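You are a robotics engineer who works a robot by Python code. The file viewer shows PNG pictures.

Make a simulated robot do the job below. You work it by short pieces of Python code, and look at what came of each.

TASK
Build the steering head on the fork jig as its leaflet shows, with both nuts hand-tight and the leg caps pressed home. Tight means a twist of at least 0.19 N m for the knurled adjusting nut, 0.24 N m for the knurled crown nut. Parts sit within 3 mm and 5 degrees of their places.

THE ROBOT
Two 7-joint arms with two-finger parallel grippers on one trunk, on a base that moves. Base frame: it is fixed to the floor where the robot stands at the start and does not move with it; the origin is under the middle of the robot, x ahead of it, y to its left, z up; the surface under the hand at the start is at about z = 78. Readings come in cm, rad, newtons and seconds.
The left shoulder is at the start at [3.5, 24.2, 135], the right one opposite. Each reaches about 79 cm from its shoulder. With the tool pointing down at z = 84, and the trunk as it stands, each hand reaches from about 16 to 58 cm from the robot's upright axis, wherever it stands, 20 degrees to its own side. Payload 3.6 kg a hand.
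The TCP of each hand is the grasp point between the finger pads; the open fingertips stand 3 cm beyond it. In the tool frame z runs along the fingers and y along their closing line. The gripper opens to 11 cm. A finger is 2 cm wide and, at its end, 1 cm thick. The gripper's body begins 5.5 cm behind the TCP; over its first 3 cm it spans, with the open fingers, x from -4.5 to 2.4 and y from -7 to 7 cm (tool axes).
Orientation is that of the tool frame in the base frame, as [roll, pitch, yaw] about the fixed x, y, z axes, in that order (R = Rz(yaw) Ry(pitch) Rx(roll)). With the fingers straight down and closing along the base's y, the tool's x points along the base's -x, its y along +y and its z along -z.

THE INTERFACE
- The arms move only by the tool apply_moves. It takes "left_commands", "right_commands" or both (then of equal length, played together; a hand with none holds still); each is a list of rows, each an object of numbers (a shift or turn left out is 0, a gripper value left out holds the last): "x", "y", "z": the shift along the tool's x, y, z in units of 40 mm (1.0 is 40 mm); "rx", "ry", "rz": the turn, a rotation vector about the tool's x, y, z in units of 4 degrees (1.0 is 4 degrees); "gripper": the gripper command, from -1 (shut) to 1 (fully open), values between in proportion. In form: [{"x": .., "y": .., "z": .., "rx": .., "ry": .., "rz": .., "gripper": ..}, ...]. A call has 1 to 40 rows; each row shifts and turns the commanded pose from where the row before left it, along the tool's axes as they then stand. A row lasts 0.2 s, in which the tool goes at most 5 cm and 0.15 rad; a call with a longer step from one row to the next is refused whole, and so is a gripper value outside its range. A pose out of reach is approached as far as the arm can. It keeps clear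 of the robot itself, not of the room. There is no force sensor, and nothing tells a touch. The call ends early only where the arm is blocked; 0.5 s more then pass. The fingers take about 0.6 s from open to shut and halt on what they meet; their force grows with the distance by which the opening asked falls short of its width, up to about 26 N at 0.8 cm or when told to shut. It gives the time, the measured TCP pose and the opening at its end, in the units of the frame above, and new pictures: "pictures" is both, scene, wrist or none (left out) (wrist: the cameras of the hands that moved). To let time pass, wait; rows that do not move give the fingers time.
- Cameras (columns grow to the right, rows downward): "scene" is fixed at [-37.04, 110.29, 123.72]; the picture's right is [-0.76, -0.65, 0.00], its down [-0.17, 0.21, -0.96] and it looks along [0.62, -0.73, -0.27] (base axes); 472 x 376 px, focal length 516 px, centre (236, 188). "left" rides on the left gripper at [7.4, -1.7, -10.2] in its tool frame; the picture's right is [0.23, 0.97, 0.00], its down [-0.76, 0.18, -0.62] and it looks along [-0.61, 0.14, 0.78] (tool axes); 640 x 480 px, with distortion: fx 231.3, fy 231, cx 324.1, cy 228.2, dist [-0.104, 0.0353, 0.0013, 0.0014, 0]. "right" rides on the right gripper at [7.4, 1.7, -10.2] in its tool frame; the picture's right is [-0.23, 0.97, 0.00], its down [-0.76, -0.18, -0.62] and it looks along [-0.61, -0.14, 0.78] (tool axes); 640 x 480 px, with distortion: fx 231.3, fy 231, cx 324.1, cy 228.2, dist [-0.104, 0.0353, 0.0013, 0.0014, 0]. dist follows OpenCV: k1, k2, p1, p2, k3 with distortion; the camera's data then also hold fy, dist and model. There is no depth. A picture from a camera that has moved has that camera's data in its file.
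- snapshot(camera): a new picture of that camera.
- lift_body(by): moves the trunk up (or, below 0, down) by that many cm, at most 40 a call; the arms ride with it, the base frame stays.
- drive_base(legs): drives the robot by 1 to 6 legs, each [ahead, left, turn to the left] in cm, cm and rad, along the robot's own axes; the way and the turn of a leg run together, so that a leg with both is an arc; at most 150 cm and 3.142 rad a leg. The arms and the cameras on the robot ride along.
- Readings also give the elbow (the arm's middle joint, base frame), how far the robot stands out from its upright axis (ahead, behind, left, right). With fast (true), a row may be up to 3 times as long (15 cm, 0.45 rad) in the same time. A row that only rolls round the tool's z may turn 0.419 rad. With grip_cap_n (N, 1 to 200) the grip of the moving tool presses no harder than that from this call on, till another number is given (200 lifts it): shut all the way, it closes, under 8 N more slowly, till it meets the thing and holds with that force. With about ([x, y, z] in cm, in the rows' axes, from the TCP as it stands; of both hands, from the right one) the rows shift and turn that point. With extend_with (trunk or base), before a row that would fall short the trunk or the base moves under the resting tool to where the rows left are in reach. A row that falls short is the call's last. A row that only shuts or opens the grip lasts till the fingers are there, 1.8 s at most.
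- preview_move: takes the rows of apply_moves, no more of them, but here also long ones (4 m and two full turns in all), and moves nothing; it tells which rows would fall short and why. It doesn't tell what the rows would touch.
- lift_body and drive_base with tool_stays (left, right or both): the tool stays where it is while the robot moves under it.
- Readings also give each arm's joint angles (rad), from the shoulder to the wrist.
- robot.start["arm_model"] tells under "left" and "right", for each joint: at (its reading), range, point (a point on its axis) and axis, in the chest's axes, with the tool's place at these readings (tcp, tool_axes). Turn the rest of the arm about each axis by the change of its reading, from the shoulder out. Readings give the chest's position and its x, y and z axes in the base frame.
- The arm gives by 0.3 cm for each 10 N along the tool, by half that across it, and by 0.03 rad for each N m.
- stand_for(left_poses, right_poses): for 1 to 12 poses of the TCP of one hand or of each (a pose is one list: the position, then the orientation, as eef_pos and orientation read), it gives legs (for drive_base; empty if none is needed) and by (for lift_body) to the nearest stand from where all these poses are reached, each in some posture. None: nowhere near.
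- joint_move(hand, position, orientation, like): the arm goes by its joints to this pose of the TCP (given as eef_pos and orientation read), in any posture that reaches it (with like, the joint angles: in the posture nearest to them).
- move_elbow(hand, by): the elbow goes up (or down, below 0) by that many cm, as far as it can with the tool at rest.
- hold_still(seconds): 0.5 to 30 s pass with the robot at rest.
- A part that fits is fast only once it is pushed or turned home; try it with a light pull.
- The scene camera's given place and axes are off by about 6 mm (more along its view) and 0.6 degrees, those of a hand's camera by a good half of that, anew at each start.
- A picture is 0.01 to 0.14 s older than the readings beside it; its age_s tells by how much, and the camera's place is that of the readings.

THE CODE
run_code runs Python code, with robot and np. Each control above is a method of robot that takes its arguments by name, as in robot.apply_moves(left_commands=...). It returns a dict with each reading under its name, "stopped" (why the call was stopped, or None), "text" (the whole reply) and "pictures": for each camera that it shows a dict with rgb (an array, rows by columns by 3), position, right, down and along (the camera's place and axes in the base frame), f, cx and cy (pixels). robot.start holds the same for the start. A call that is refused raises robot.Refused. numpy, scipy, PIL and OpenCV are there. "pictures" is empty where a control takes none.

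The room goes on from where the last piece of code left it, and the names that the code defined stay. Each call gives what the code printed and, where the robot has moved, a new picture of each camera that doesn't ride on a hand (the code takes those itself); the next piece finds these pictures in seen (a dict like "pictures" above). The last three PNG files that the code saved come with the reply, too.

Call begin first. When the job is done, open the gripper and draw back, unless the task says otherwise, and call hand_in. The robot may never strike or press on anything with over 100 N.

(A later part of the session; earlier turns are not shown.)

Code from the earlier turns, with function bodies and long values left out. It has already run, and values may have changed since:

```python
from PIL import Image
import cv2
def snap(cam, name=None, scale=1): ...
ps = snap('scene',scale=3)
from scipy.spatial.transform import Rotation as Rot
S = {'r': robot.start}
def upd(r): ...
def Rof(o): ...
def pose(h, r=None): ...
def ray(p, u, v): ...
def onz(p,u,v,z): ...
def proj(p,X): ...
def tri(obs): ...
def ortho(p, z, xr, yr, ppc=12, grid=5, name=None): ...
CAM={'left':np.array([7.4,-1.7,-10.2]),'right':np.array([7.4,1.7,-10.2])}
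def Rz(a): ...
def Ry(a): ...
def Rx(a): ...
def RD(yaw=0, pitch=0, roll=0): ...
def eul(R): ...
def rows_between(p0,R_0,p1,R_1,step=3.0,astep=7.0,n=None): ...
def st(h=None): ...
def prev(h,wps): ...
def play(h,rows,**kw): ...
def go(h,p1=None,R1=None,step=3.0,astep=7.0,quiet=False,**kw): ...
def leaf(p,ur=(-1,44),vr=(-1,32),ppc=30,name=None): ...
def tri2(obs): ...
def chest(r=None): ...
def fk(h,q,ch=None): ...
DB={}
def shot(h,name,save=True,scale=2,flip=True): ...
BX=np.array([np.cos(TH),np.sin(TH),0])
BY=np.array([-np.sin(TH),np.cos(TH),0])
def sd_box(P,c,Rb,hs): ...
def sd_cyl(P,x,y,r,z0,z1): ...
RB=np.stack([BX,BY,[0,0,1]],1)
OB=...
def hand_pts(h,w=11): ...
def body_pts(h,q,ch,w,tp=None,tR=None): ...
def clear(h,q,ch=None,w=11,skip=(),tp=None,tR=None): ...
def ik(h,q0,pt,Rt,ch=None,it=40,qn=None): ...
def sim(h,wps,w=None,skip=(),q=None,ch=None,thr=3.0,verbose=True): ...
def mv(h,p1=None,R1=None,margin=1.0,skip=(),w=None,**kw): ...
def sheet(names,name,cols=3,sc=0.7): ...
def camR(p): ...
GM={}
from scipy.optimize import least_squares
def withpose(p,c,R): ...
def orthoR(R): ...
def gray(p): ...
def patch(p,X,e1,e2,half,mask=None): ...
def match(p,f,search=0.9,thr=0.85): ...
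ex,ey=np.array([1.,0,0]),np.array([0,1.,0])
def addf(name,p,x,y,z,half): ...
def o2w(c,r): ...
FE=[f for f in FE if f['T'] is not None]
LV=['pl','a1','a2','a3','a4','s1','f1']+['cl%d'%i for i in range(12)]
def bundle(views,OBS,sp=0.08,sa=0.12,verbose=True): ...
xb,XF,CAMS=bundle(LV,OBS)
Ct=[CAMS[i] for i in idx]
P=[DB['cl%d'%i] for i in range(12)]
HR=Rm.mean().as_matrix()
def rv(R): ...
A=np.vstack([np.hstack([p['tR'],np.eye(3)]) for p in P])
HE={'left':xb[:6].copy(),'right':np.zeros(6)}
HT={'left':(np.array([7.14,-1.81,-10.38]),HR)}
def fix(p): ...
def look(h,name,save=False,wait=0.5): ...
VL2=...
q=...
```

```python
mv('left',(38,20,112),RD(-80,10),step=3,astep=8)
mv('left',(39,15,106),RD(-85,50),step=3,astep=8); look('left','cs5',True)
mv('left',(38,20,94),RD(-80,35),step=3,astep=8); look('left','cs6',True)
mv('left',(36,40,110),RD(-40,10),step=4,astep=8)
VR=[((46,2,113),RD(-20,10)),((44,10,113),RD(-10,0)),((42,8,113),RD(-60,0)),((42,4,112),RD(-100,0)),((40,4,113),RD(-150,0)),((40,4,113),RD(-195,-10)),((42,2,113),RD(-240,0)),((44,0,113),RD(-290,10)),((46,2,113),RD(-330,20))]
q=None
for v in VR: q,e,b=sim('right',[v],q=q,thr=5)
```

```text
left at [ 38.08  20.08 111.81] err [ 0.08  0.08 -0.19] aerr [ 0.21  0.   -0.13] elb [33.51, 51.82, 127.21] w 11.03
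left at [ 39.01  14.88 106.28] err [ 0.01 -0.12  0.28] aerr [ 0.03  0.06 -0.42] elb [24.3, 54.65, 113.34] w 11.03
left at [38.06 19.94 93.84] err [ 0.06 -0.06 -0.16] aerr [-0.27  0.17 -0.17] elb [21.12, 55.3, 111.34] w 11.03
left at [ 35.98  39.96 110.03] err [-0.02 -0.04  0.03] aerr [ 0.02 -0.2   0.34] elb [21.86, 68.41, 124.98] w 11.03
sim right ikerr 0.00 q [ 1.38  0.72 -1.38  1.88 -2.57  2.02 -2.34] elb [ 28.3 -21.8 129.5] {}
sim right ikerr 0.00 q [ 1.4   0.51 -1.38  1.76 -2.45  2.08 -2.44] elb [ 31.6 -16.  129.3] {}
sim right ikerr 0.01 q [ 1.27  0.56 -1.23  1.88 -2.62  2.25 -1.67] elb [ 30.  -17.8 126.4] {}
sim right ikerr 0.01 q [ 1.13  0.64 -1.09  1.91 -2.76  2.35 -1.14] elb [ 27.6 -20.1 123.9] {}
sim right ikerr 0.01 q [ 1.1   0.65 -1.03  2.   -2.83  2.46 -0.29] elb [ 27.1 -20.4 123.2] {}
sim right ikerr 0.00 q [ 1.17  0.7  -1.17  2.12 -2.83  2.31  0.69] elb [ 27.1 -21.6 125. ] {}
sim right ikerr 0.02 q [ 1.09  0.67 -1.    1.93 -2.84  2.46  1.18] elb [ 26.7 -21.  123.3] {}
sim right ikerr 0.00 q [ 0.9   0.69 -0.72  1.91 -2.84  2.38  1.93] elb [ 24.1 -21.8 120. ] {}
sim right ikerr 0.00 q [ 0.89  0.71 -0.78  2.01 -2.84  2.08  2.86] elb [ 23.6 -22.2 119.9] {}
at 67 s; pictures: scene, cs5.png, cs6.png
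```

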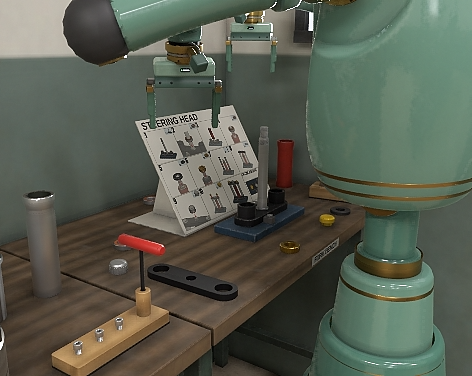

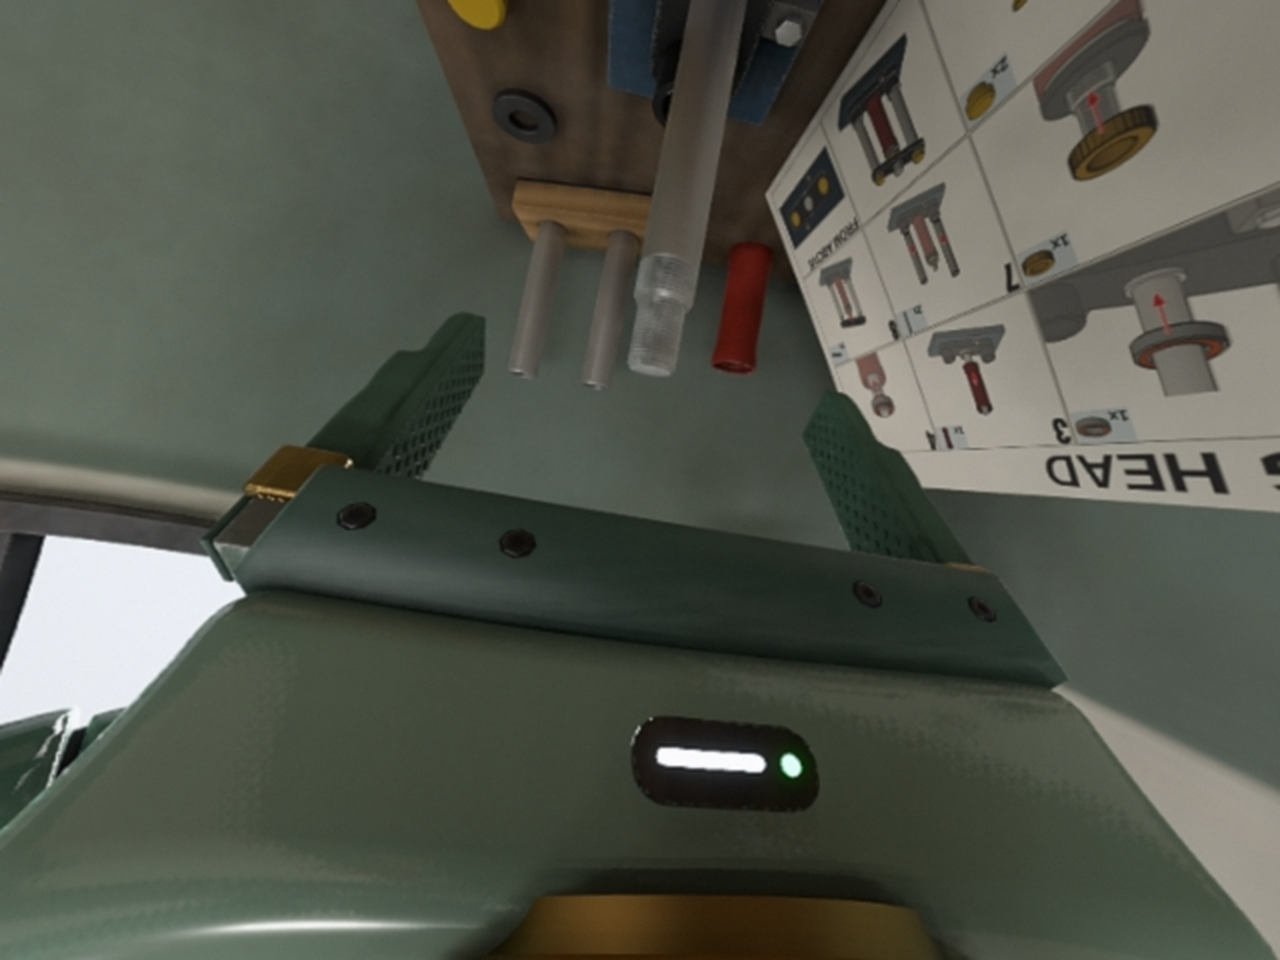

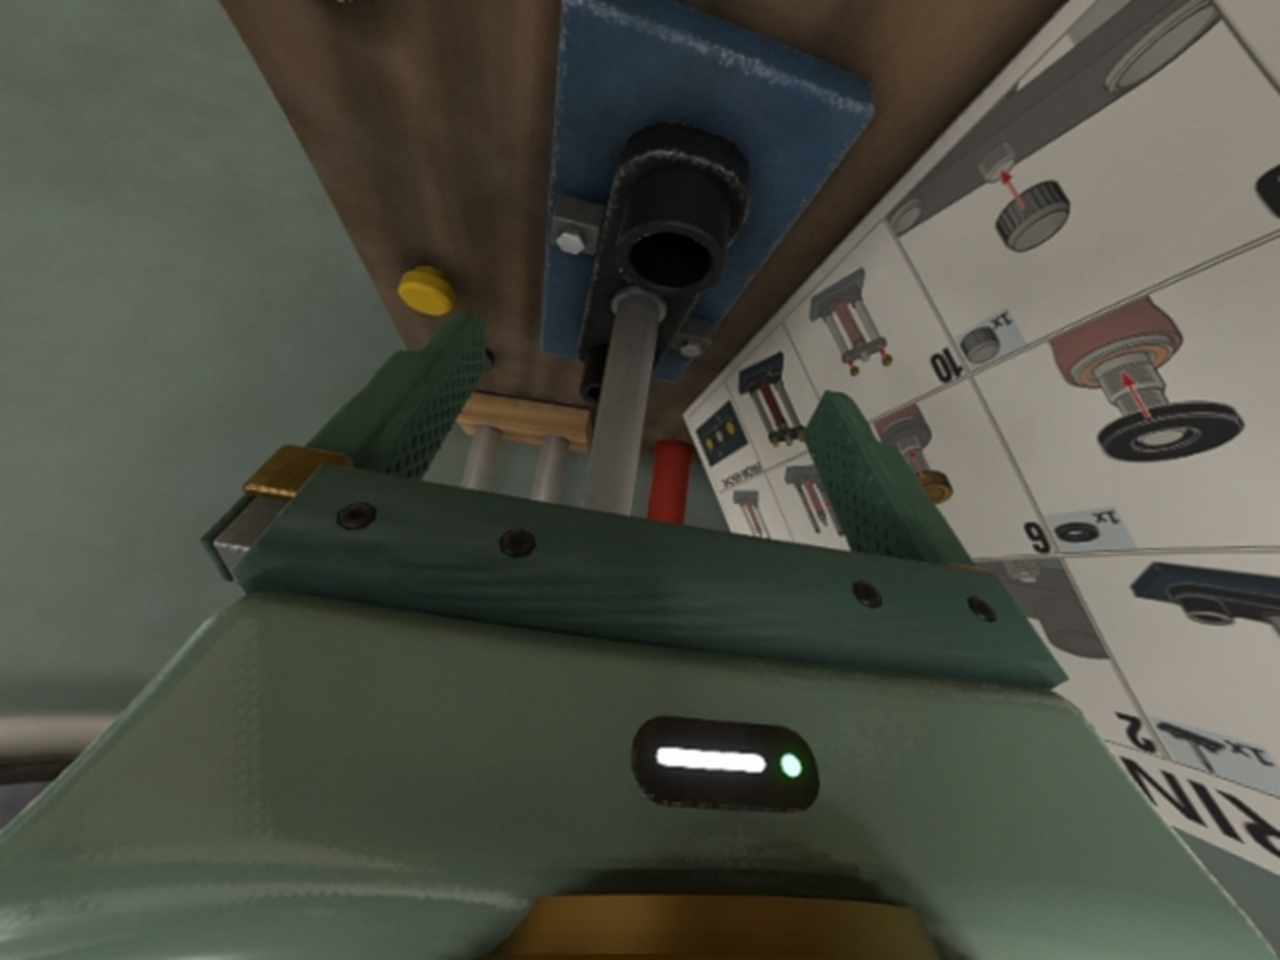

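```python
VR=[((47,5,113),RD(-20,10)),((44,10,113),RD(-10,0)),((42,8,113),RD(-60,0)),((42,5,112),RD(-100,0)),((40,5,113),RD(-150,0)),((40,6,113),RD(-195,-10)),((42,5,113),RD(-240,0)),((44,4,113),RD(-290,10))]
for i,v in enumerate(VR):
    mv('right',*v,step=3,astep=8); look('right','cr%d'%i); print('   wall',round(clear('right',S['r']['right_joint angles'])[('rwall','elbow')],1))
sheet(['cr%d'%i for i in range(8)],'sh',cols=3,sc=0.8)
```

```text
right at [ 47.12   4.87 113.17] err [ 0.12 -0.13  0.17] aerr [ 0.02 -0.22  0.22] elb [30.0, -19.46, 129.91] w 11.02
   wall 7.3
right at [ 43.93  10.24 112.74] err [-0.07  0.24 -0.26] aerr [-0.49  0.03 -0.23] elb [31.72, -15.59, 129.84] w 11.02
   wall 10.6
right at [ 42.04   8.14 112.95] err [ 0.04  0.14 -0.05] aerr [ 0.15 -0.15  0.09] elb [30.27, -18.23, 127.98] w 11.02
   wall 8.5
right at [ 42.06   4.69 111.87] err [ 0.06 -0.31 -0.13] aerr [ 0.05  0.26 -0.19] elb [28.48, -20.6, 127.47] w 11.02
   wall 6.3
right at [ 39.95   5.09 113.2 ] err [-0.05  0.09  0.2 ] aerr [ 0.17 -0.23  0.14] elb [28.14, -20.84, 127.14] w 11.02
   wall 6.0
right at [ 40.03   6.07 113.  ] err [0.03 0.07 0.  ] aerr [ 0.17  0.28 -0.28] elb [28.81, -20.94, 129.09] w 11.02
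  elbow differs from model by [-0.6  0.9 -3.7]
   wall 6.1
right at [ 42.14   5.02 113.1 ] err [0.14 0.02 0.1 ] aerr [ 0.05 -0.21 -0.16] elb [28.79, -20.25, 127.61] w 11.02
   wall 6.6
right at [ 43.95   3.91 113.07] err [-0.05 -0.09  0.07] aerr [-0.19 -0.27 -0.18] elb [26.49, -21.84, 123.99] w 11.02
   wall 5.3
at 84 s; pictures: scene, sh.png
```

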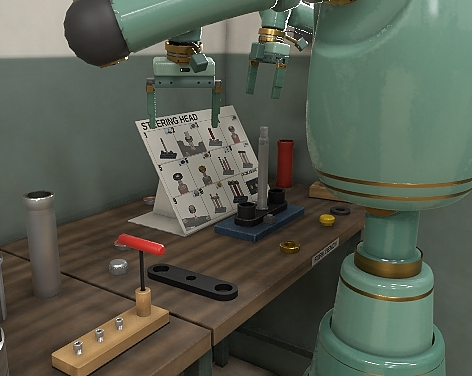

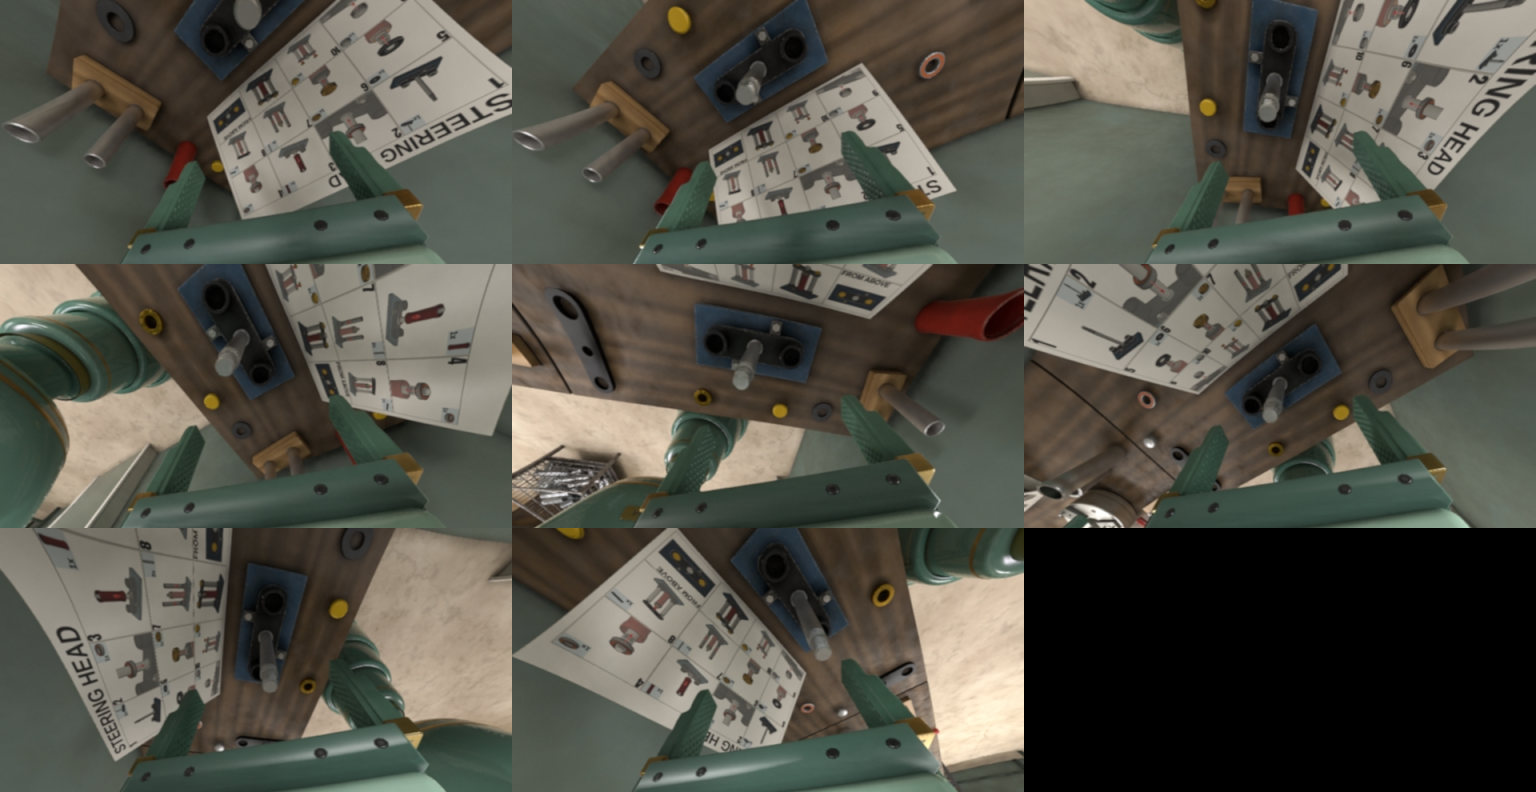

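```python
for f,X in zip(FE,XF): f['X']=X.copy()
ALLV=LV+['cs%d'%i for i in range(7)]+['pr','s2']+['cr%d'%i for i in range(8)]
# extra features on the bench, seen from above
p=fix(DB['cs3'])
for nm,x,y,z,hf in [('capA',26.5,-1.2,79.8,2.2),('dust',29,-12.3,78.6,2.6)]:
    for ref in ['cs2']:
        p=fix(DB[ref]); X=np.array([x,y,z]); T=patch(p,X,ex,ey,hf)
        if T is not None: FE.append(dict(X=X,e1=ex,e2=ey,T=T,half=hf,pl=False,ref=ref,name=nm))
def allobs(views,cams=None):
    O=[]
    for vi,n in enumerate(views):
        gray(DB[n]); p=fix(DB[n]) if cams is None else withpose(DB[n],*cams[vi])
        for fi,f in enumerate(FE):
            uv=match(p,f,search=0.9 if cams is None else 0.4,thr=0.85 if f['pl'] else 0.8)
            if uv is not None: O.append((vi,fi,uv))
    return O
OBS=allobs(ALLV); xb,XF,CAMS=bundle(ALLV,OBS,sp=0.06,sa=0.1,verbose=False)
for f,X in zip(FE,XF): f['X']=X.copy()
OBS=allobs(ALLV,CAMS); xb,XF,CAMS=bundle(ALLV,OBS,sp=0.06,sa=0.1)
for f,X in zip(FE,XF): f['X']=X.copy()
```

```text
handeye L [-0.152  0.286 -0.051  0.09  -0.307  0.062] sd [0.017 0.031 0.032 0.026 0.034 0.036]
handeye R [-0.096  0.067 -0.576 -0.021 -0.197  0.333] sd [0.023 0.033 0.039 0.035 0.043 0.046]
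plane [-0.161  0.152 -0.362]
pl 49 med 0.07 [ 0.    0.    0.04 -0.01 -0.09 -0.04]
a1 47 med 0.07 [ 0.   -0.04  0.    0.03 -0.01 -0.08]
a2 42 med 0.08 [0.   0.04 0.05 0.   0.06 0.01]
a3 34 med 0.06 [ 0.03  0.03  0.06 -0.05 -0.04 -0.15]
a4 51 med 0.08 [-0.   -0.11  0.   -0.09  0.11 -0.08]
s1 12 med 0.08 [-0.03 -0.02 -0.04  0.01  0.09 -0.09]
f1 2 med 0.33 [ 0.01  0.04 -0.01  0.08 -0.04  0.03]
cl0 48 med 0.08 [ 0.05  0.08 -0.03 -0.04  0.01  0.03]
cl1 26 med 0.11 [ 0.   -0.11 -0.14 -0.05  0.03  0.54]
cl2 8 med 0.06 [ 0.   -0.05  0.02 -0.06 -0.01 -0.01]
cl3 49 med 0.06 [ 0.   -0.02 -0.02  0.01 -0.02 -0.05]
cl4 73 med 0.08 [-0.03  0.   -0.04 -0.05 -0.01 -0.08]
cl5 41 med 0.05 [-0.03  0.01 -0.06 -0.04 -0.12 -0.17]
cl6 25 med 0.04 [ 0.03 -0.05 -0.05 -0.01 -0.06  0.  ]
cl7 67 med 0.07 [-0.01  0.11  0.14  0.04  0.15 -0.13]
cl8 52 med 0.07 [-0.11 -0.    0.14  0.03 -0.01 -0.02]
cl9 59 med 0.07 [-0.18 -0.08 -0.02  0.02 -0.09  0.05]
cl10 39 med 0.05 [-0.04  0.01  0.05 -0.15 -0.16  0.19]
cl11 6 med 0.11 [ 0.    0.   -0.02 -0.03 -0.    0.03]
cs0 52 med 0.07 [-0.02 -0.03  0.06  0.11  0.01  0.04]
cs1 74 med 0.06 [-0.08 -0.04  0.09  0.04  0.02 -0.06]
cs2 60 med 0.05 [-0.03  0.02 -0.04  0.06  0.05 -0.02]
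cs3 59 med 0.06 [-0.09  0.05 -0.14  0.03 -0.02 -0.03]
cs4 36 med 0.10 [-0.03 -0.13 -0.06 -0.11  0.06 -0.05]
cs5 52 med 0.09 [-0.07 -0.01  0.    0.03  0.02 -0.03]
cs6 37 med 0.12 [-0.06  0.11 -0.07  0.02  0.04 -0.  ]
pr 84 med 0.10 [ 0.15  0.05 -0.19  0.    0.05  0.02]
s2 15 med 0.15 [0.   0.04 0.01 0.06 0.   0.02]
cr0 79 med 0.09 [ 0.12  0.01  0.05 -0.02 -0.    0.07]
cr1 70 med 0.12 [-0.02  0.02  0.   -0.    0.02  0.05]
cr2 65 med 0.09 [ 0.02 -0.08 -0.01 -0.02 -0.05 -0.1 ]
cr3 48 med 0.09 [ 0.    0.05  0.03 -0.03 -0.05 -0.01]
cr4 21 med 0.10 [ 0.1   0.06  0.01  0.16 -0.1   0.  ]
cr5 51 med 0.11 [ 0.17  0.01  0.12  0.04  0.08 -0.06]
cr6 68 med 0.11 [ 0.07 -0.03  0.05  0.05  0.05 -0.  ]
cr7 81 med 0.10 [ 0.05  0.06 -0.01  0.02 -0.06 -0.03]
b1 [53.34  42.871 79.123]
boltA [35.008 11.979 82.101]
boltB [44.59   5.746 82.074]
brass [23.907 19.22  79.351]
hole [28.436 46.304 79.25 ]
capA [26.337 -1.035 80.024]
dust [ 28.803 -12.124  78.733]
at 84 s; pictures: none, as the robot has not moved
```

```python
HE={'left':xb[:6].copy(),'right':xb[6:12].copy()}
for n,c in zip(ALLV,CAMS): gray(DB[n])
PV={n:withpose(DB[n],*c) for n,c in zip(ALLV,CAMS)}
for h,names in [('left',['cl%d'%i for i in range(12)]+['cs%d'%i for i in range(7)]),('right',['s2']+['cr%d'%i for i in range(8)])]:
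    A=np.vstack([np.hstack([PV[n]['tR'],np.eye(3)]) for n in names]); b=np.concatenate([PV[n]['position']-PV[n]['tp'] for n in names])
    t0=np.mean([PV[n]['tR'].T@(fix(DB[n])['position']-DB[n]['position']) for n in names],0)+CAM[h]
    x=np.linalg.lstsq(np.vstack([A,np.hstack([np.eye(3)*2,np.zeros((3,3))])]),np.r_[b,2*t0],rcond=None)[0]
    Rm=Rot.from_matrix([PV[n]['tR'].T@camR(PV[n]) for n in names]).mean().as_matrix()
    print(h,t0,x,(A@x-b).reshape(-1,3).std(0)); HT[h]=(x[:3],Rm); globals()['BIAS_'+h]=x[3:]
BIAS={'left':BIAS_left,'right':BIAS_right}
def side(p,x,y,zr,half=3,ppc=50,grid=True,gain=1.0):
    d=np.array([x,y,0])-p['position']; d[2]=0; d/=np.linalg.norm(d); e=np.array([d[1],-d[0],0])
    a=np.arange(-half,half,1/ppc); z=np.arange(zr[1],zr[0],-1/ppc); Z,A=np.meshgrid(z,a,indexing='ij')
    uv=proj(p,np.array([x,y,0])+A[...,None]*e+Z[...,None]*[0,0,1]).astype(np.float32)
    im=cv2.remap(p['rgb'],uv[...,0],uv[...,1],cv2.INTER_CUBIC); im=np.clip(im*gain,0,255).astype(np.uint8)
    if grid:
        for zz in np.arange(np.ceil(zr[0]),zr[1],1):
            r=int(round((zr[1]-zz)*ppc)); cv2.line(im,(0,r),(8,r),(0,255,255),1); cv2.putText(im,'%g'%zz,(9,r+4),0,0.4,(0,255,255),1)
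            for aa in np.arange(-np.floor(half)+1,half-0.5,1): cv2.drawMarker(im,(int(round((aa+half)*ppc)),r),(0,255,255),0,5 if aa else 9,1)
    return im
def top(p,x,y,z,half=3,ppc=50,circles=(),gain=1.0,grid=True):
    a=np.arange(half,-half,-1/ppc); X,Y=np.meshgrid(x+a,y+a,indexing='ij')
    uv=proj(p,np.stack([X,Y,np.full_like(X,z)],-1)).astype(np.float32)
    im=cv2.remap(p['rgb'],uv[...,0],uv[...,1],cv2.INTER_CUBIC); im=np.clip(im*float(gain),0,255).astype(np.uint8); c=int(round(half*ppc))
    if grid: cv2.drawMarker(im,(c,c),(0,255,255),0,11,1)
    for r in circles:
        for t in np.arange(0,360,12): cv2.circle(im,(int(round(c+r*ppc*np.cos(np.radians(t)))),int(round(c+r*ppc*np.sin(np.radians(t))))),1,(0,255,0),-1)
    return im
def save(ims,name='sh',cols=None):
    cols=cols or len(ims); ims=list(ims); Hh=max(i.shape[0] for i in ims); W=max(i.shape[1] for i in ims)
    ims=[cv2.copyMakeBorder(i,0,Hh-i.shape[0]+2,0,W-i.shape[1]+2,cv2.BORDER_CONSTANT) for i in ims]
    while len(ims)%cols: ims.append(ims[0]*0)
    Image.fromarray(np.vstack([np.hstack(ims[i:i+cols]) for i in range(0,len(ims),cols)])).save(name+'.png')
sx,sy=39.8,8.86
save([side(PV['cs5'],sx,sy,(94,106),ppc=70,gain=1.3),side(PV['cs6'],sx,sy,(78,90),ppc=70,gain=1.6),side(PV['cl1'],sx,sy,(94,106),ppc=70,gain=1.3)],'sh')
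save([top(PV[n],sx,sy,104,half=2,ppc=70,circles=[0.8]) for n in ['cs0','cs1','cs2','cs3','cs4','cl10','cr1','cr2','cr3','cr4','cr5','cr6']],'sh2',cols=4)
```

```text
left [  7.178  -1.804 -10.418] [  7.148  -1.827 -10.416   0.162  -0.027   0.082] [0.092 0.073 0.073]
right [  7.721   1.676 -10.692] [  7.748   1.682 -10.7     0.065  -0.026  -0.084] [0.074 0.082 0.055]
at 84 s; pictures: sh.png, sh2.png
```

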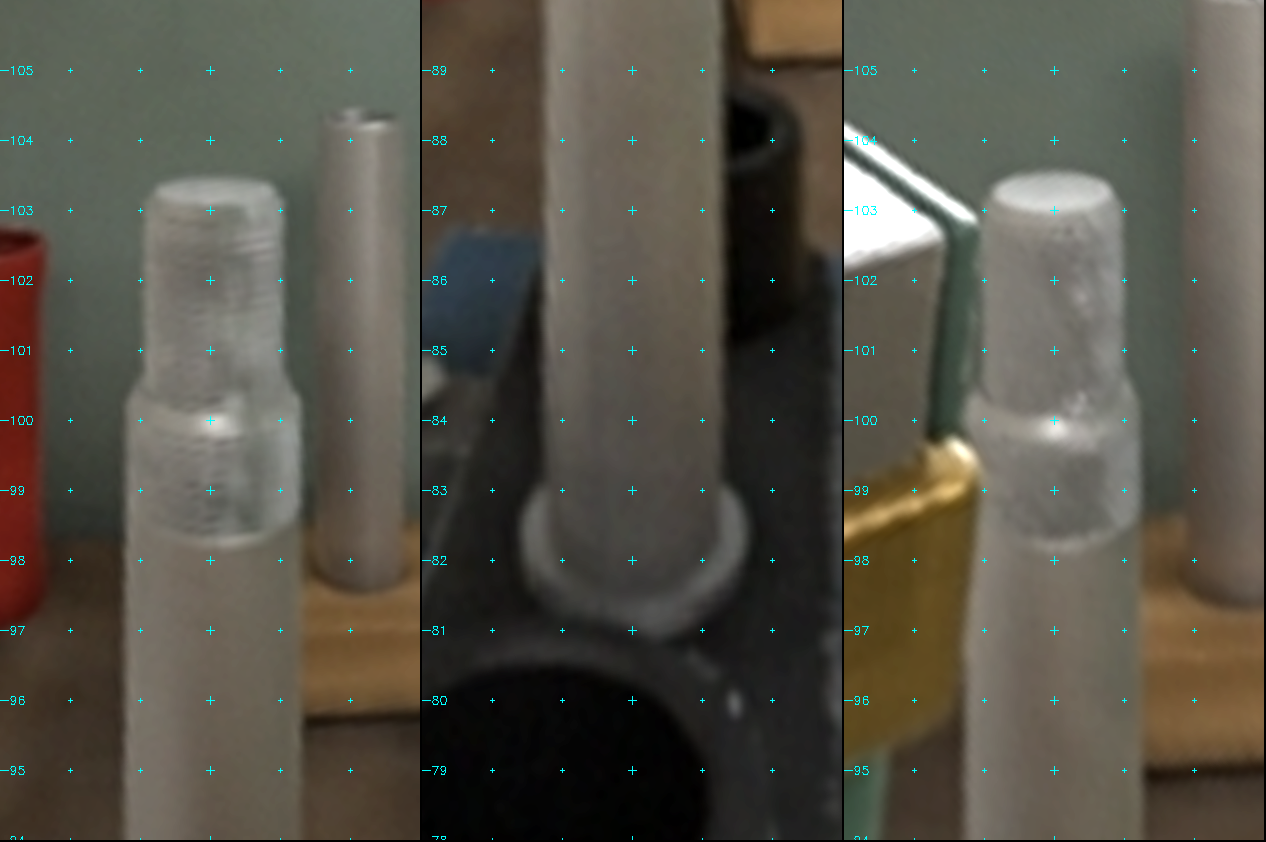

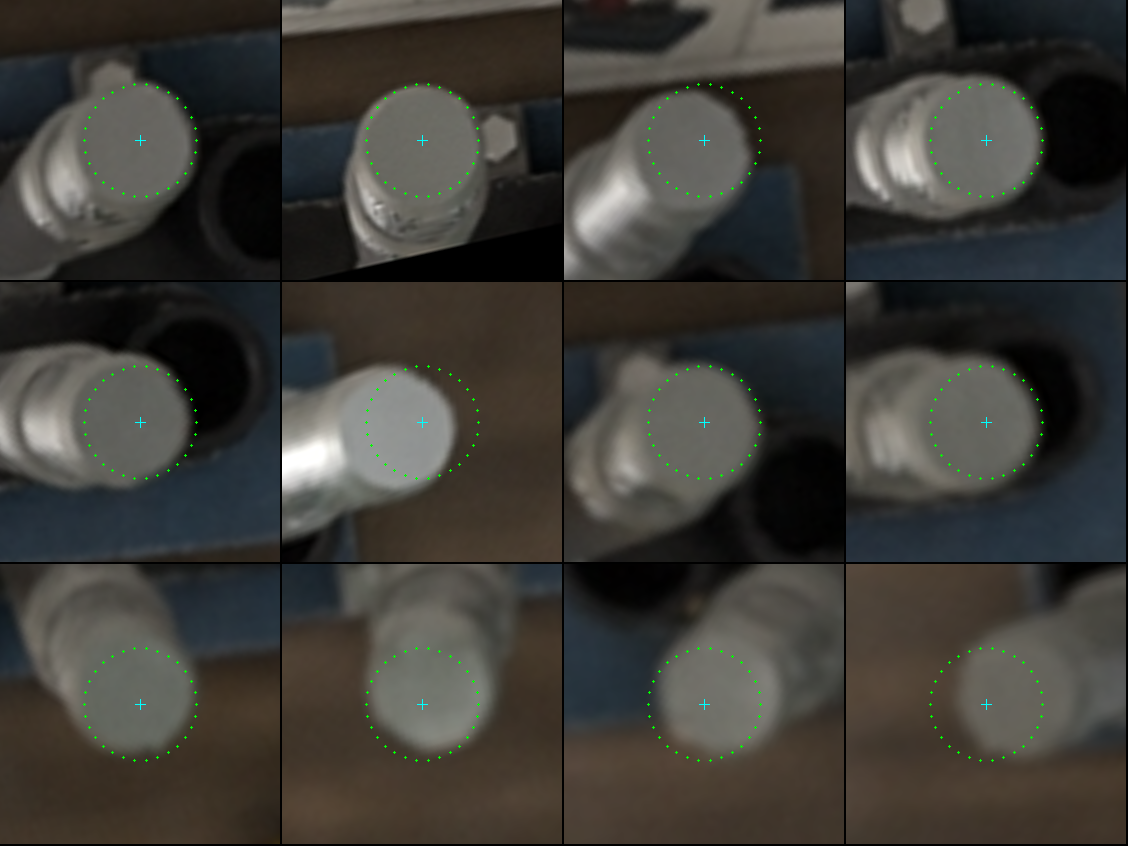

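```python
def edges(p,x,y,z,r,arc='all',dr=0.3,sign=0,n=48,minG=3.0,usemask=True,tilt=None):
    d=np.array([x,y])-p['position'][:2]; a0=np.arctan2(d[1],d[0])
    if arc=='all': A=np.linspace(0,2*np.pi,n,endpoint=False)
    elif arc=='far': A=a0+np.radians(np.linspace(-80,80,n//2))
    elif arc=='near': A=a0+np.pi+np.radians(np.linspace(-80,80,n//2))
    else: A=np.radians(np.asarray(arc,float))
    rr=r+np.arange(-dr-0.06,dr+0.061,0.02)
    prof=0
    for da in (-0.04,0,0.04):
        X=np.stack([x+np.cos(A+da)[:,None]*rr,y+np.sin(A+da)[:,None]*rr,np.full((len(A),len(rr)),z)],-1)
        uv=proj(p,X).astype(np.float32)
        prof=prof+cv2.remap(p['rgb'].astype(np.float32),uv[...,0],uv[...,1],cv2.INTER_CUBIC)/3
    ok=(uv[...,0].min(1)>1)&(uv[...,1].min(1)>1)&(uv[...,0].max(1)<638)&(uv[...,1].max(1)<478)
    if usemask and p['h']!='scene': ok&=cv2.remap(p.get('mask',GM[p['h']]),uv[...,0],uv[...,1],cv2.INTER_NEAREST).min(1)>0
    from scipy.ndimage import gaussian_filter1d
    g=gaussian_filter1d(prof,2.0,axis=1,order=1,mode='nearest')*5
    G=np.linalg.norm(g,axis=2)/np.sqrt(3)
    if sign: G=G*(np.sign(g.sum(2))==sign)
    out=[]
    for i in np.where(ok)[0]:
        j=3+np.argmax(G[i,3:-3])
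        if G[i,j]<minG or j==3 or j==len(rr)-4: continue
        den=G[i,j-1]+G[i,j+1]-2*G[i,j]; s=0.5*(G[i,j-1]-G[i,j+1])/den if den<0 else 0
        re=rr[j]+s*0.02; out.append(proj(p,[x+re*np.cos(A[i]),y+re*np.sin(A[i]),z]))
    return np.array(out).reshape(-1,2)
def fitc(views,x,y,z,r,arc='all',free='xyzr',dr=0.3,sign=0,it=3,verbose=True,**kw):
    par=np.array([x,y,z,r],float); fi=['xyzr'.index(c) for c in free]
    for k in range(it):
        E=[(p,edges(p,*par,arc=arc,dr=dr if k==0 else min(dr,0.16),sign=sign,**kw)) for p in views]; E=[(p,e) for p,e in E if len(e)>1]
        D=[(p['position'],ray(p,e[:,0],e[:,1])) for p,e in E]
        def res(v):
            q=par.copy(); q[fi]=v
            return np.concatenate([np.linalg.norm((c+d*((q[2]-c[2])/d[:,2])[:,None])[:,:2]-q[:2],axis=1)-q[3] for c,d in D])
        s=least_squares(res,par[fi],loss='cauchy',f_scale=0.03); par[fi]=s.x
    if verbose: print(par,'n',len(s.fun),'views',len(E),'mad %.3f'%np.median(np.abs(s.fun)))
    return par
topv=[PV[n] for n in ['cs0','cs1','cs2','cs3','cs4','cl10','cl9','cr1','cr2','cr3','cr4','cr5','cr6','cr7']]
print('stem top');ST=fitc(topv,39.8,8.86,103.2,0.9,'far',sign=-1)
print('seat');fitc(topv+[PV['cs6'],PV['cl3'],PV['cl6']],39.8,8.86,82.4,1.6,'near',sign=-1,free='xyr')
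c=np.array([39.8,8.86,0]); a=c+BY*7.8; b=c-BY*7.8
save([top(PV[n],*X[:2],85,half=3.5,ppc=40,circles=[1.6,2.3],gain=2.5) for X in(a,b) for n in ['cs0','cs2','cs4','cs6','cr4']],'sh',cols=5)
```

```text
stem top
[ 39.813   8.836 103.084   1.005] n 310 views 14 mad 0.024
seat
[39.795  8.818 82.4    1.656] n 379 views 16 mad 0.027
at 84 s; pictures: sh.png
```

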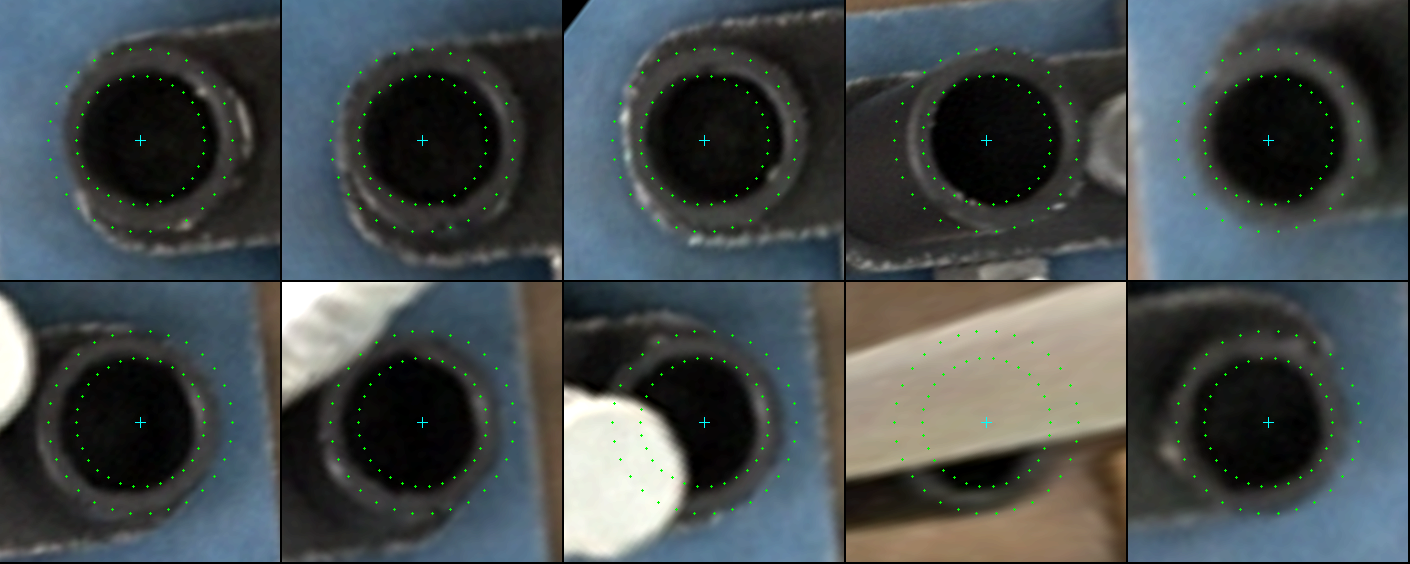

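```python
ST=np.array([39.81,8.83])
jv=[PV[n] for n in ['cs0','cs2','cs4','cs6','cl1','cl6','cl9','cl10','cr1','cr2','cr3','cr4','cr5','cr6','cr7']]
c=np.array([*ST,0]); a=c+BY*7.55; b=c-BY*7.55
print('sockets'); SL=fitc(jv,*a[:2],85,1.7,sign=1,minG=2); SR=fitc(jv,*b[:2],85,1.7,sign=1,minG=2)
d=SL[:2]-SR[:2]; print(np.linalg.norm(d),np.degrees(np.arctan2(-d[0],d[1])),(SL[:2]+SR[:2])/2)
bv=[PV[n] for n in ['pl','a1','a2','cl0','cl1','cl2','cl5','cl6','cl7','cl8','cl10','cs2']]
print('b1 inner');fitc(bv,53.34,42.87,79.1,1.3,sign=1); print('b1 outer far');fitc(bv,53.34,42.87,79.1,2.3,'far',sign=-1,free='r')
print('brass inner');nv=[PV[n] for n in ['s1','f1','cl2','cl3','cl6','cl9','cl10','cl11','cs4','s2','cr7']];fitc(nv,23.9,19.22,79.35,1.25,sign=1);fitc(nv,23.9,19.22,79.35,2.1,'far',sign=-1,free='r')
save([top(PV['cl2'],53.34,42.87,79.1,circles=[1.3,2.3],ppc=45),top(PV['cl11'],23.9,19.22,79.35,circles=[1.25,2.1],ppc=45),top(PV['cs2'],28.8,-12.1,78.7,circles=[1.3,2.6],ppc=45,gain=2),top(PV['cs2'],26.34,-1.03,80,circles=[1.9],ppc=45),top(PV['cl1'],43.3,51.8,80.4,circles=[1.9],ppc=45),
 side(PV['cl7'],53.34,42.87,(76,82),ppc=45),side(PV['f1'],23.9,19.22,(76,82),ppc=45),side(PV['cs5'],28.8,-12.1,(76,82),ppc=45,gain=2),side(PV['cs6'],26.34,-1.03,(76,82),ppc=45),side(PV['cs1'],43.3,51.8,(76,82),ppc=45)],'sh',cols=5)
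save([side(PV['cs5'],55.6,-23.5,(76,102),half=4,ppc=30,gain=1.5),side(PV['cs1'],55.6,-23.5,(76,102),half=4,ppc=30,gain=1.5),side(PV['cs5'],40.4,-22.7,(76,102),half=4,ppc=30,gain=1.5),side(PV['cr0'],40.4,-22.7,(76,102),half=4,ppc=30,gain=1.5),side(PV['cs5'],31.5,-25,(76,102),half=4,ppc=30,gain=1.5),side(PV['cr0'],31.5,-25,(76,102),half=4,ppc=30,gain=1.5)],'sh2')
```

```text
sockets
[38.952 16.362 84.973  1.699] n 643 views 15 mad 0.033
[40.63   1.415 84.872  1.705] n 501 views 13 mad 0.039
15.040882410328106 6.4026288826530315 [39.791  8.889]
b1 inner
[53.411 42.76  79.21   1.235] n 575 views 12 mad 0.026
b1 outer far
[53.34  42.87  79.1    2.461] n 244 views 12 mad 0.045
brass inner
[23.94  19.194 79.403  1.249] n 507 views 11 mad 0.034
[23.9   19.22  79.35   2.204] n 243 views 11 mad 0.046
at 84 s; pictures: sh.png, sh2.png
```

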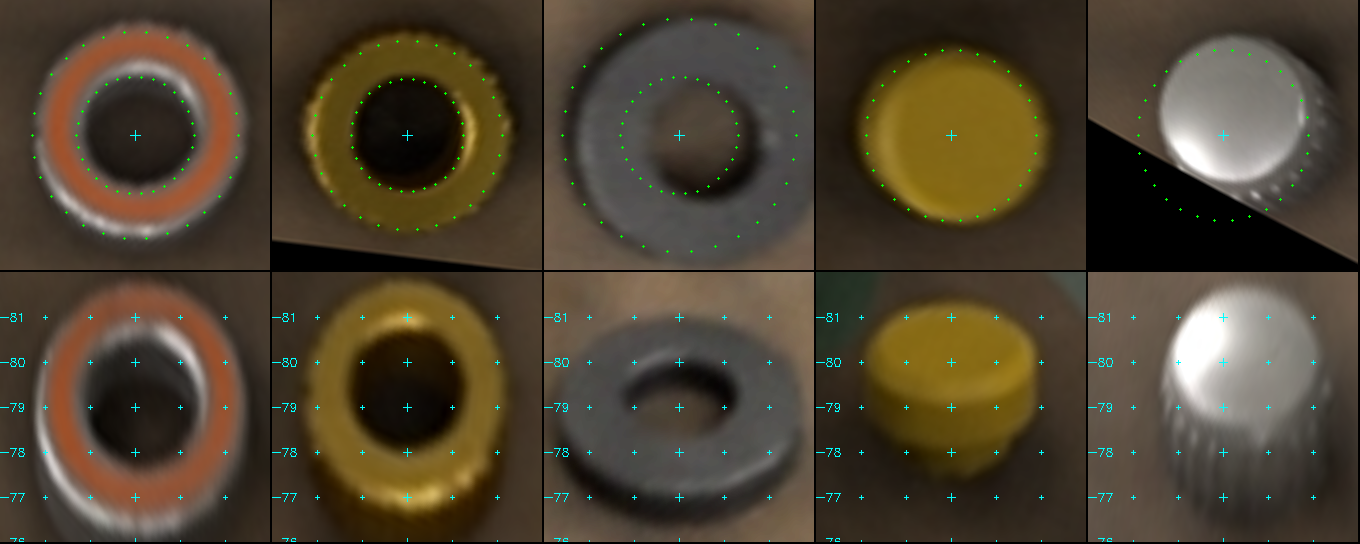

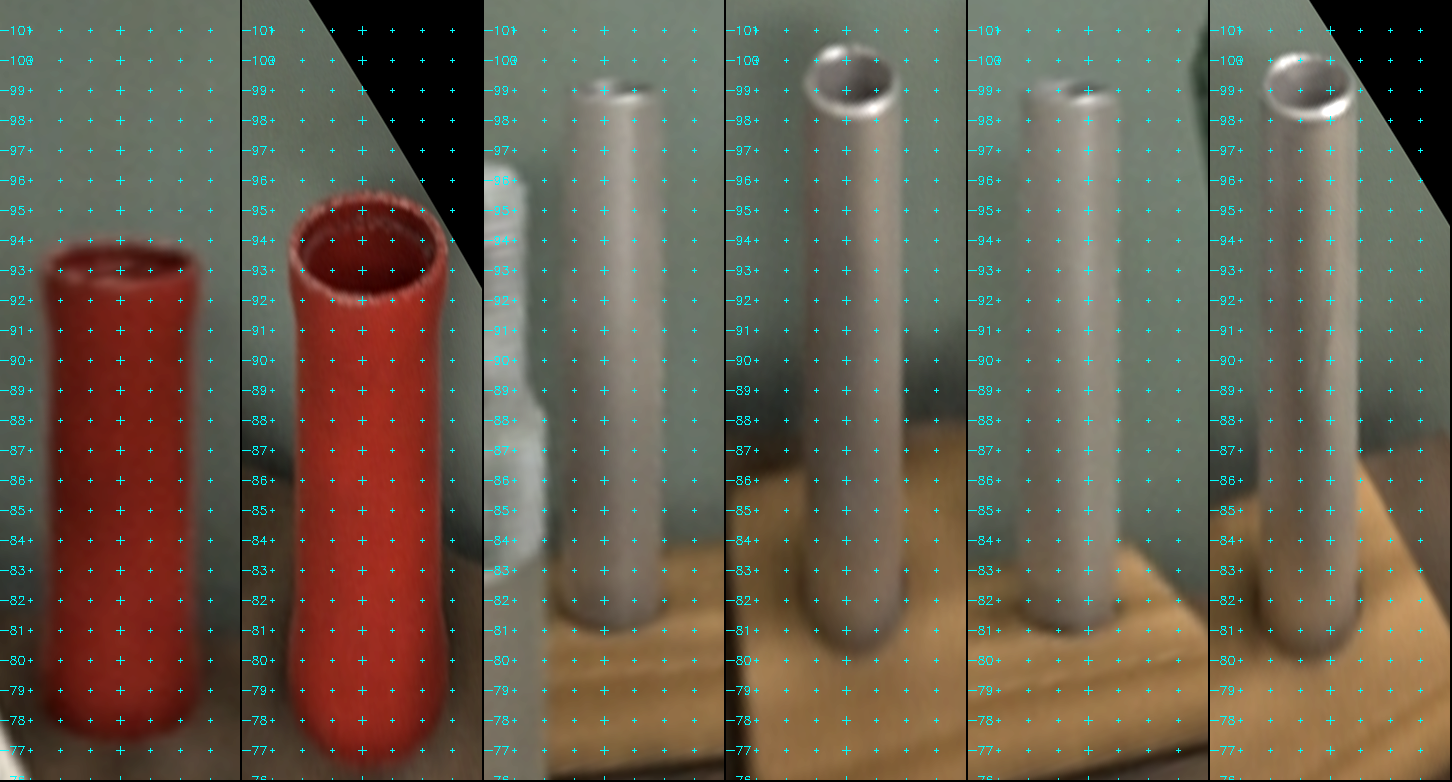

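```python
ZT=78.0
for uv in [(985/3,350/3),(1000/3,480/3),(1140/3,650/3),(1065/3,820/3),(1000/3,1000/3)]:
    d=ray(ps,*uv); c=ps['position']; ax=np.array([0.24,13.84]); t=((ax-c[:2])@d[:2])/(d[:2]@d[:2]); X=c+t*d; print('trunk radius',np.linalg.norm(X[:2]-ax).round(1),'at z',X[2].round(1))
OB['table']=lambda P:sd_box(P,np.array([19.3,15,ZT-2])+BX*31+BY*40,RB,np.array([31,90,2]))
OB['jig']=lambda P:sd_box(P,np.array([39.8,8.83,ZT+1]),RB,np.array([6,13,1]))
OB['crown']=lambda P:np.minimum(sd_box(P,np.array([39.8,8.83,81]),RB,np.array([3.1,10.6,1.1])),np.minimum(sd_cyl(P,35,12,1.8,80,82.1),sd_cyl(P,44.6,5.75,1.8,80,82.1)))
SLc=ST+7.5*np.array([-np.sin(np.radians(6.4)),np.cos(np.radians(6.4))]); SRc=2*ST-SLc
OB['sock']=lambda P:np.minimum(sd_cyl(P,*SLc,2.2,80,85),sd_cyl(P,*SRc,2.2,80,85))
OB['stem']=lambda P:sd_cyl(P,*ST,1.25,ZT,103.3)
OB['cnut']=lambda P:sd_cyl(P,43.5,51.6,2,ZT,80.6)
OB['brass']=lambda P:sd_cyl(P,23.9,19.2,2.2,ZT,79.4)
OB['capA']=lambda P:sd_cyl(P,26.3,-1,1.9,ZT,80.1)
OB['capB']=lambda P:sd_cyl(P,65.7,-20.7,1.9,ZT,80.1)
OB['plate']=lambda P:sd_box(P,np.array([28.4,46.3,78.6]),RB,np.array([10.2,2.7,0.7]))
OB['rack']=lambda P:sd_box(P,np.array([36,-23.7,80]),Rz(16),np.array([8,3.8,1.9]))
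OB['leafbase']=lambda P:sd_box(P,np.array([47.3,29.4,ZT+.15])+BX*9.8-BY*21.2,RB,np.array([9.8,21.4,0.15]))
CHR=np.array([[0.9992,0,-0.0411],[0,1,0],[0.0411,0,0.9992]]).T
def chest_at(x,y,hd=0,z=135):
    return np.array([x,y,z])+Rz(hd)@[1.3,0,0], Rz(hd)@CHR
def RU(yaw,pitch): return RD(yaw,pitch)@Rz(180)
def tipgrasp(c,R,yaw,th,zlow):
    f=Rz(yaw)@ex; t=np.radians(th)
    return np.array([c[0],c[1],zlow+3*np.cos(t)+np.sin(t)])-f*(3*np.sin(t)-np.cos(t))
B1=np.array([53.38,42.8])
def selfclear(h,q,ch,w=11):
    P,r,k=body_pts(h,q,ch,w); c=ch[0]-ch[1][:,0]*1.3
    d=sd_cyl(P,c[0],c[1],15,c[2]-45,c[2]+8)-r
    return d[k<=5].min()
for bx,by in [(0,20.6),(-8,20.6),(-8,14),(-14,14),(-14,20)]:
  for z in (135,125):
    ch=chest_at(bx,by,0,z); q=np.array([1.0,0.6,-1.0,1.8,1.8,-2.0,-1.2]); s=''
    for yaw,c,zl in [(5,B1,78.2),(-12,ST,105),(-12,ST,82.6)]:
        R=RU(yaw,50); pt=tipgrasp(c,R,yaw,50,zl); q,e=ik('left',q,pt,R,ch,it=150); s+=' e%.1f self%.0f q%s'%(e,selfclear('left',q,ch),q.round(1))
    print(bx,by,z,s)
```

```text
trunk radius 16.2 at z 109.9
trunk radius 14.8 at z 101.3
trunk radius 5.0 at z 89.9
trunk radius 9.1 at z 77.0
trunk radius 12.9 at z 62.5
0 20.6 135  e0.0 self16 q[ 0.5  0.4 -1.1  1.1 -0.2 -0.8 -1.5] e0.0 self-0 q[ 0.4 -0.2 -1.1  1.8  0.2 -1.9 -1.7] e0.0 self1 q[ 0.4 -0.1 -1.4  1.1 -0.2 -1.2 -1.4]
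0 20.6 125  e0.0 self21 q[ 0.5  0.6 -1.1  1.6  0.2 -1.1 -1.6] e0.0 self1 q[ 0.6 -0.3 -1.   1.9  0.5 -2.4 -1.5] e0.0 self3 q[ 0.6 -0.  -1.5  1.5  0.2 -1.6 -1.3]
-8 20.6 135  e0.0 self14 q[ 0.7  0.2 -1.   0.5 -0.3 -0.4 -1.6] e0.0 self4 q[ 0.6 -0.2 -1.   1.6  0.3 -1.7 -1.8] e0.0 self2 q[ 0.6 -0.2 -1.3  0.8 -0.2 -1.  -1.5]
-8 20.6 125  e0.0 self20 q[ 0.7  0.4 -1.   1.2  0.2 -0.9 -1.7] e0.0 self7 q[ 0.8 -0.2 -1.   1.7  0.6 -2.1 -1.6] e0.0 self7 q[ 0.7 -0.1 -1.4  1.3  0.2 -1.4 -1.5]
-8 14 135  e0.0 self16 q[ 0.7  0.3 -0.9  0.5 -0.2 -0.3 -1.8] e0.0 self8 q[ 0.6  0.  -1.   1.8  0.4 -1.8 -1.8] e0.0 self7 q[ 0.5  0.  -1.3  1.1 -0.1 -1.  -1.5]
-8 14 125  e0.0 self22 q[ 0.6  0.5 -0.9  1.2  0.3 -0.8 -1.9] e0.0 self10 q[ 0.7 -0.1 -0.9  1.9  0.7 -2.2 -1.6] e0.0 self10 q[ 0.6  0.1 -1.3  1.5  0.2 -1.4 -1.5]
-14 14 135  e3.9 self17 q[ 0.9  0.3 -1.4  0.4 -0.  -0.3 -1.6] e0.0 self16 q[ 1.   0.1 -1.3  1.6  0.6 -1.6 -1.5] e0.0 self9 q[ 0.8 -0.1 -1.6  0.8  0.1 -0.9 -1.4]
-14 14 125  e0.0 self20 q[ 0.8  0.4 -1.   0.8  0.3 -0.6 -2.1] e0.0 self12 q[ 0.9 -0.  -0.9  1.7  0.7 -2.  -1.8] e0.0 self11 q[ 0.7  0.  -1.2  1.3  0.2 -1.2 -1.7]
-14 20 135  e5.0 self19 q[ 1.1  0.2 -2.3  0.7  0.2 -0.5 -0.8] e0.0 self16 q[ 1.6 -0.1 -2.1  1.4  1.  -1.3 -1. ] e0.2 self2 q[ 0.8 -0.4 -1.6  0.4 -0.  -0.7 -1.4]
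-14 20 125  e0.0 self18 q[ 0.8  0.3 -1.   0.8  0.3 -0.7 -1.9] e0.0 self10 q[ 0.9 -0.2 -0.9  1.5  0.6 -1.9 -1.7] e0.0 self8 q[ 0.8 -0.1 -1.3  1.1  0.2 -1.2 -1.6]
at 84 s; pictures: none, as the robot has not moved
```

```python
def simq(h,q,wps,**kw): return sim(h,wps,q=np.array(q),**kw)
for v in [((56,-8,122),RD(-270,0)),((58,-9,120),RD(-270,0)),((58,-9,124),RD(-270,-10)),((60,-10,122),RD(-250,0))]:
    sim('right',[v],thr=8)
```

```text
sim right ikerr 0.00 q [ 1.61  0.64 -1.34  1.18 -2.45  2.22  1.31] elb [ 30.1 -19.7 135.4] {('rwall', 'elbow'): 4.9}
sim right ikerr 0.00 q [ 1.58  0.59 -1.34  1.03 -2.46  2.16  1.25] elb [ 30.9 -18.3 134.6] {('rwall', 'elbow'): 5.0, ('stem', 'finger'): 7.8}
sim right ikerr 0.00 q [ 1.72  0.53 -1.51  1.02 -2.53  2.27  1.21] elb [ 31.6 -16.6 138.3] {('rwall', 'elbow'): 5.3}
sim right ikerr 0.00 q [ 1.66  0.51 -1.43  0.82 -2.39  2.14  0.8 ] elb [ 32.  -16.  136.8] {('rwall', 'elbow'): 5.0, ('stem', 'finger'): 7.9}
at 84 s; pictures: none, as the robot has not moved
```

```python
mv('right',(58,-9,124),RD(-270,-10))
save([ortho(PV['cr4'],0,(-200,40),(-60,180),ppc=3,grid=20),ortho(PV['cl4'],0,(-200,40),(-60,180),ppc=3,grid=20),ortho(PV['cr3'],0,(-200,40),(-100,140),ppc=3,grid=20),ortho(PV['cl9'],0,(-200,40),(-20,220),ppc=3,grid=20)],'sh',cols=2)
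```

```text
right at [ 57.98  -8.85 123.93] err [-0.02  0.15 -0.07] aerr [-0.03  0.32 -0.01] elb [31.45, -16.73, 138.51] w 11.02
at 86 s; pictures: scene, sh.png
```

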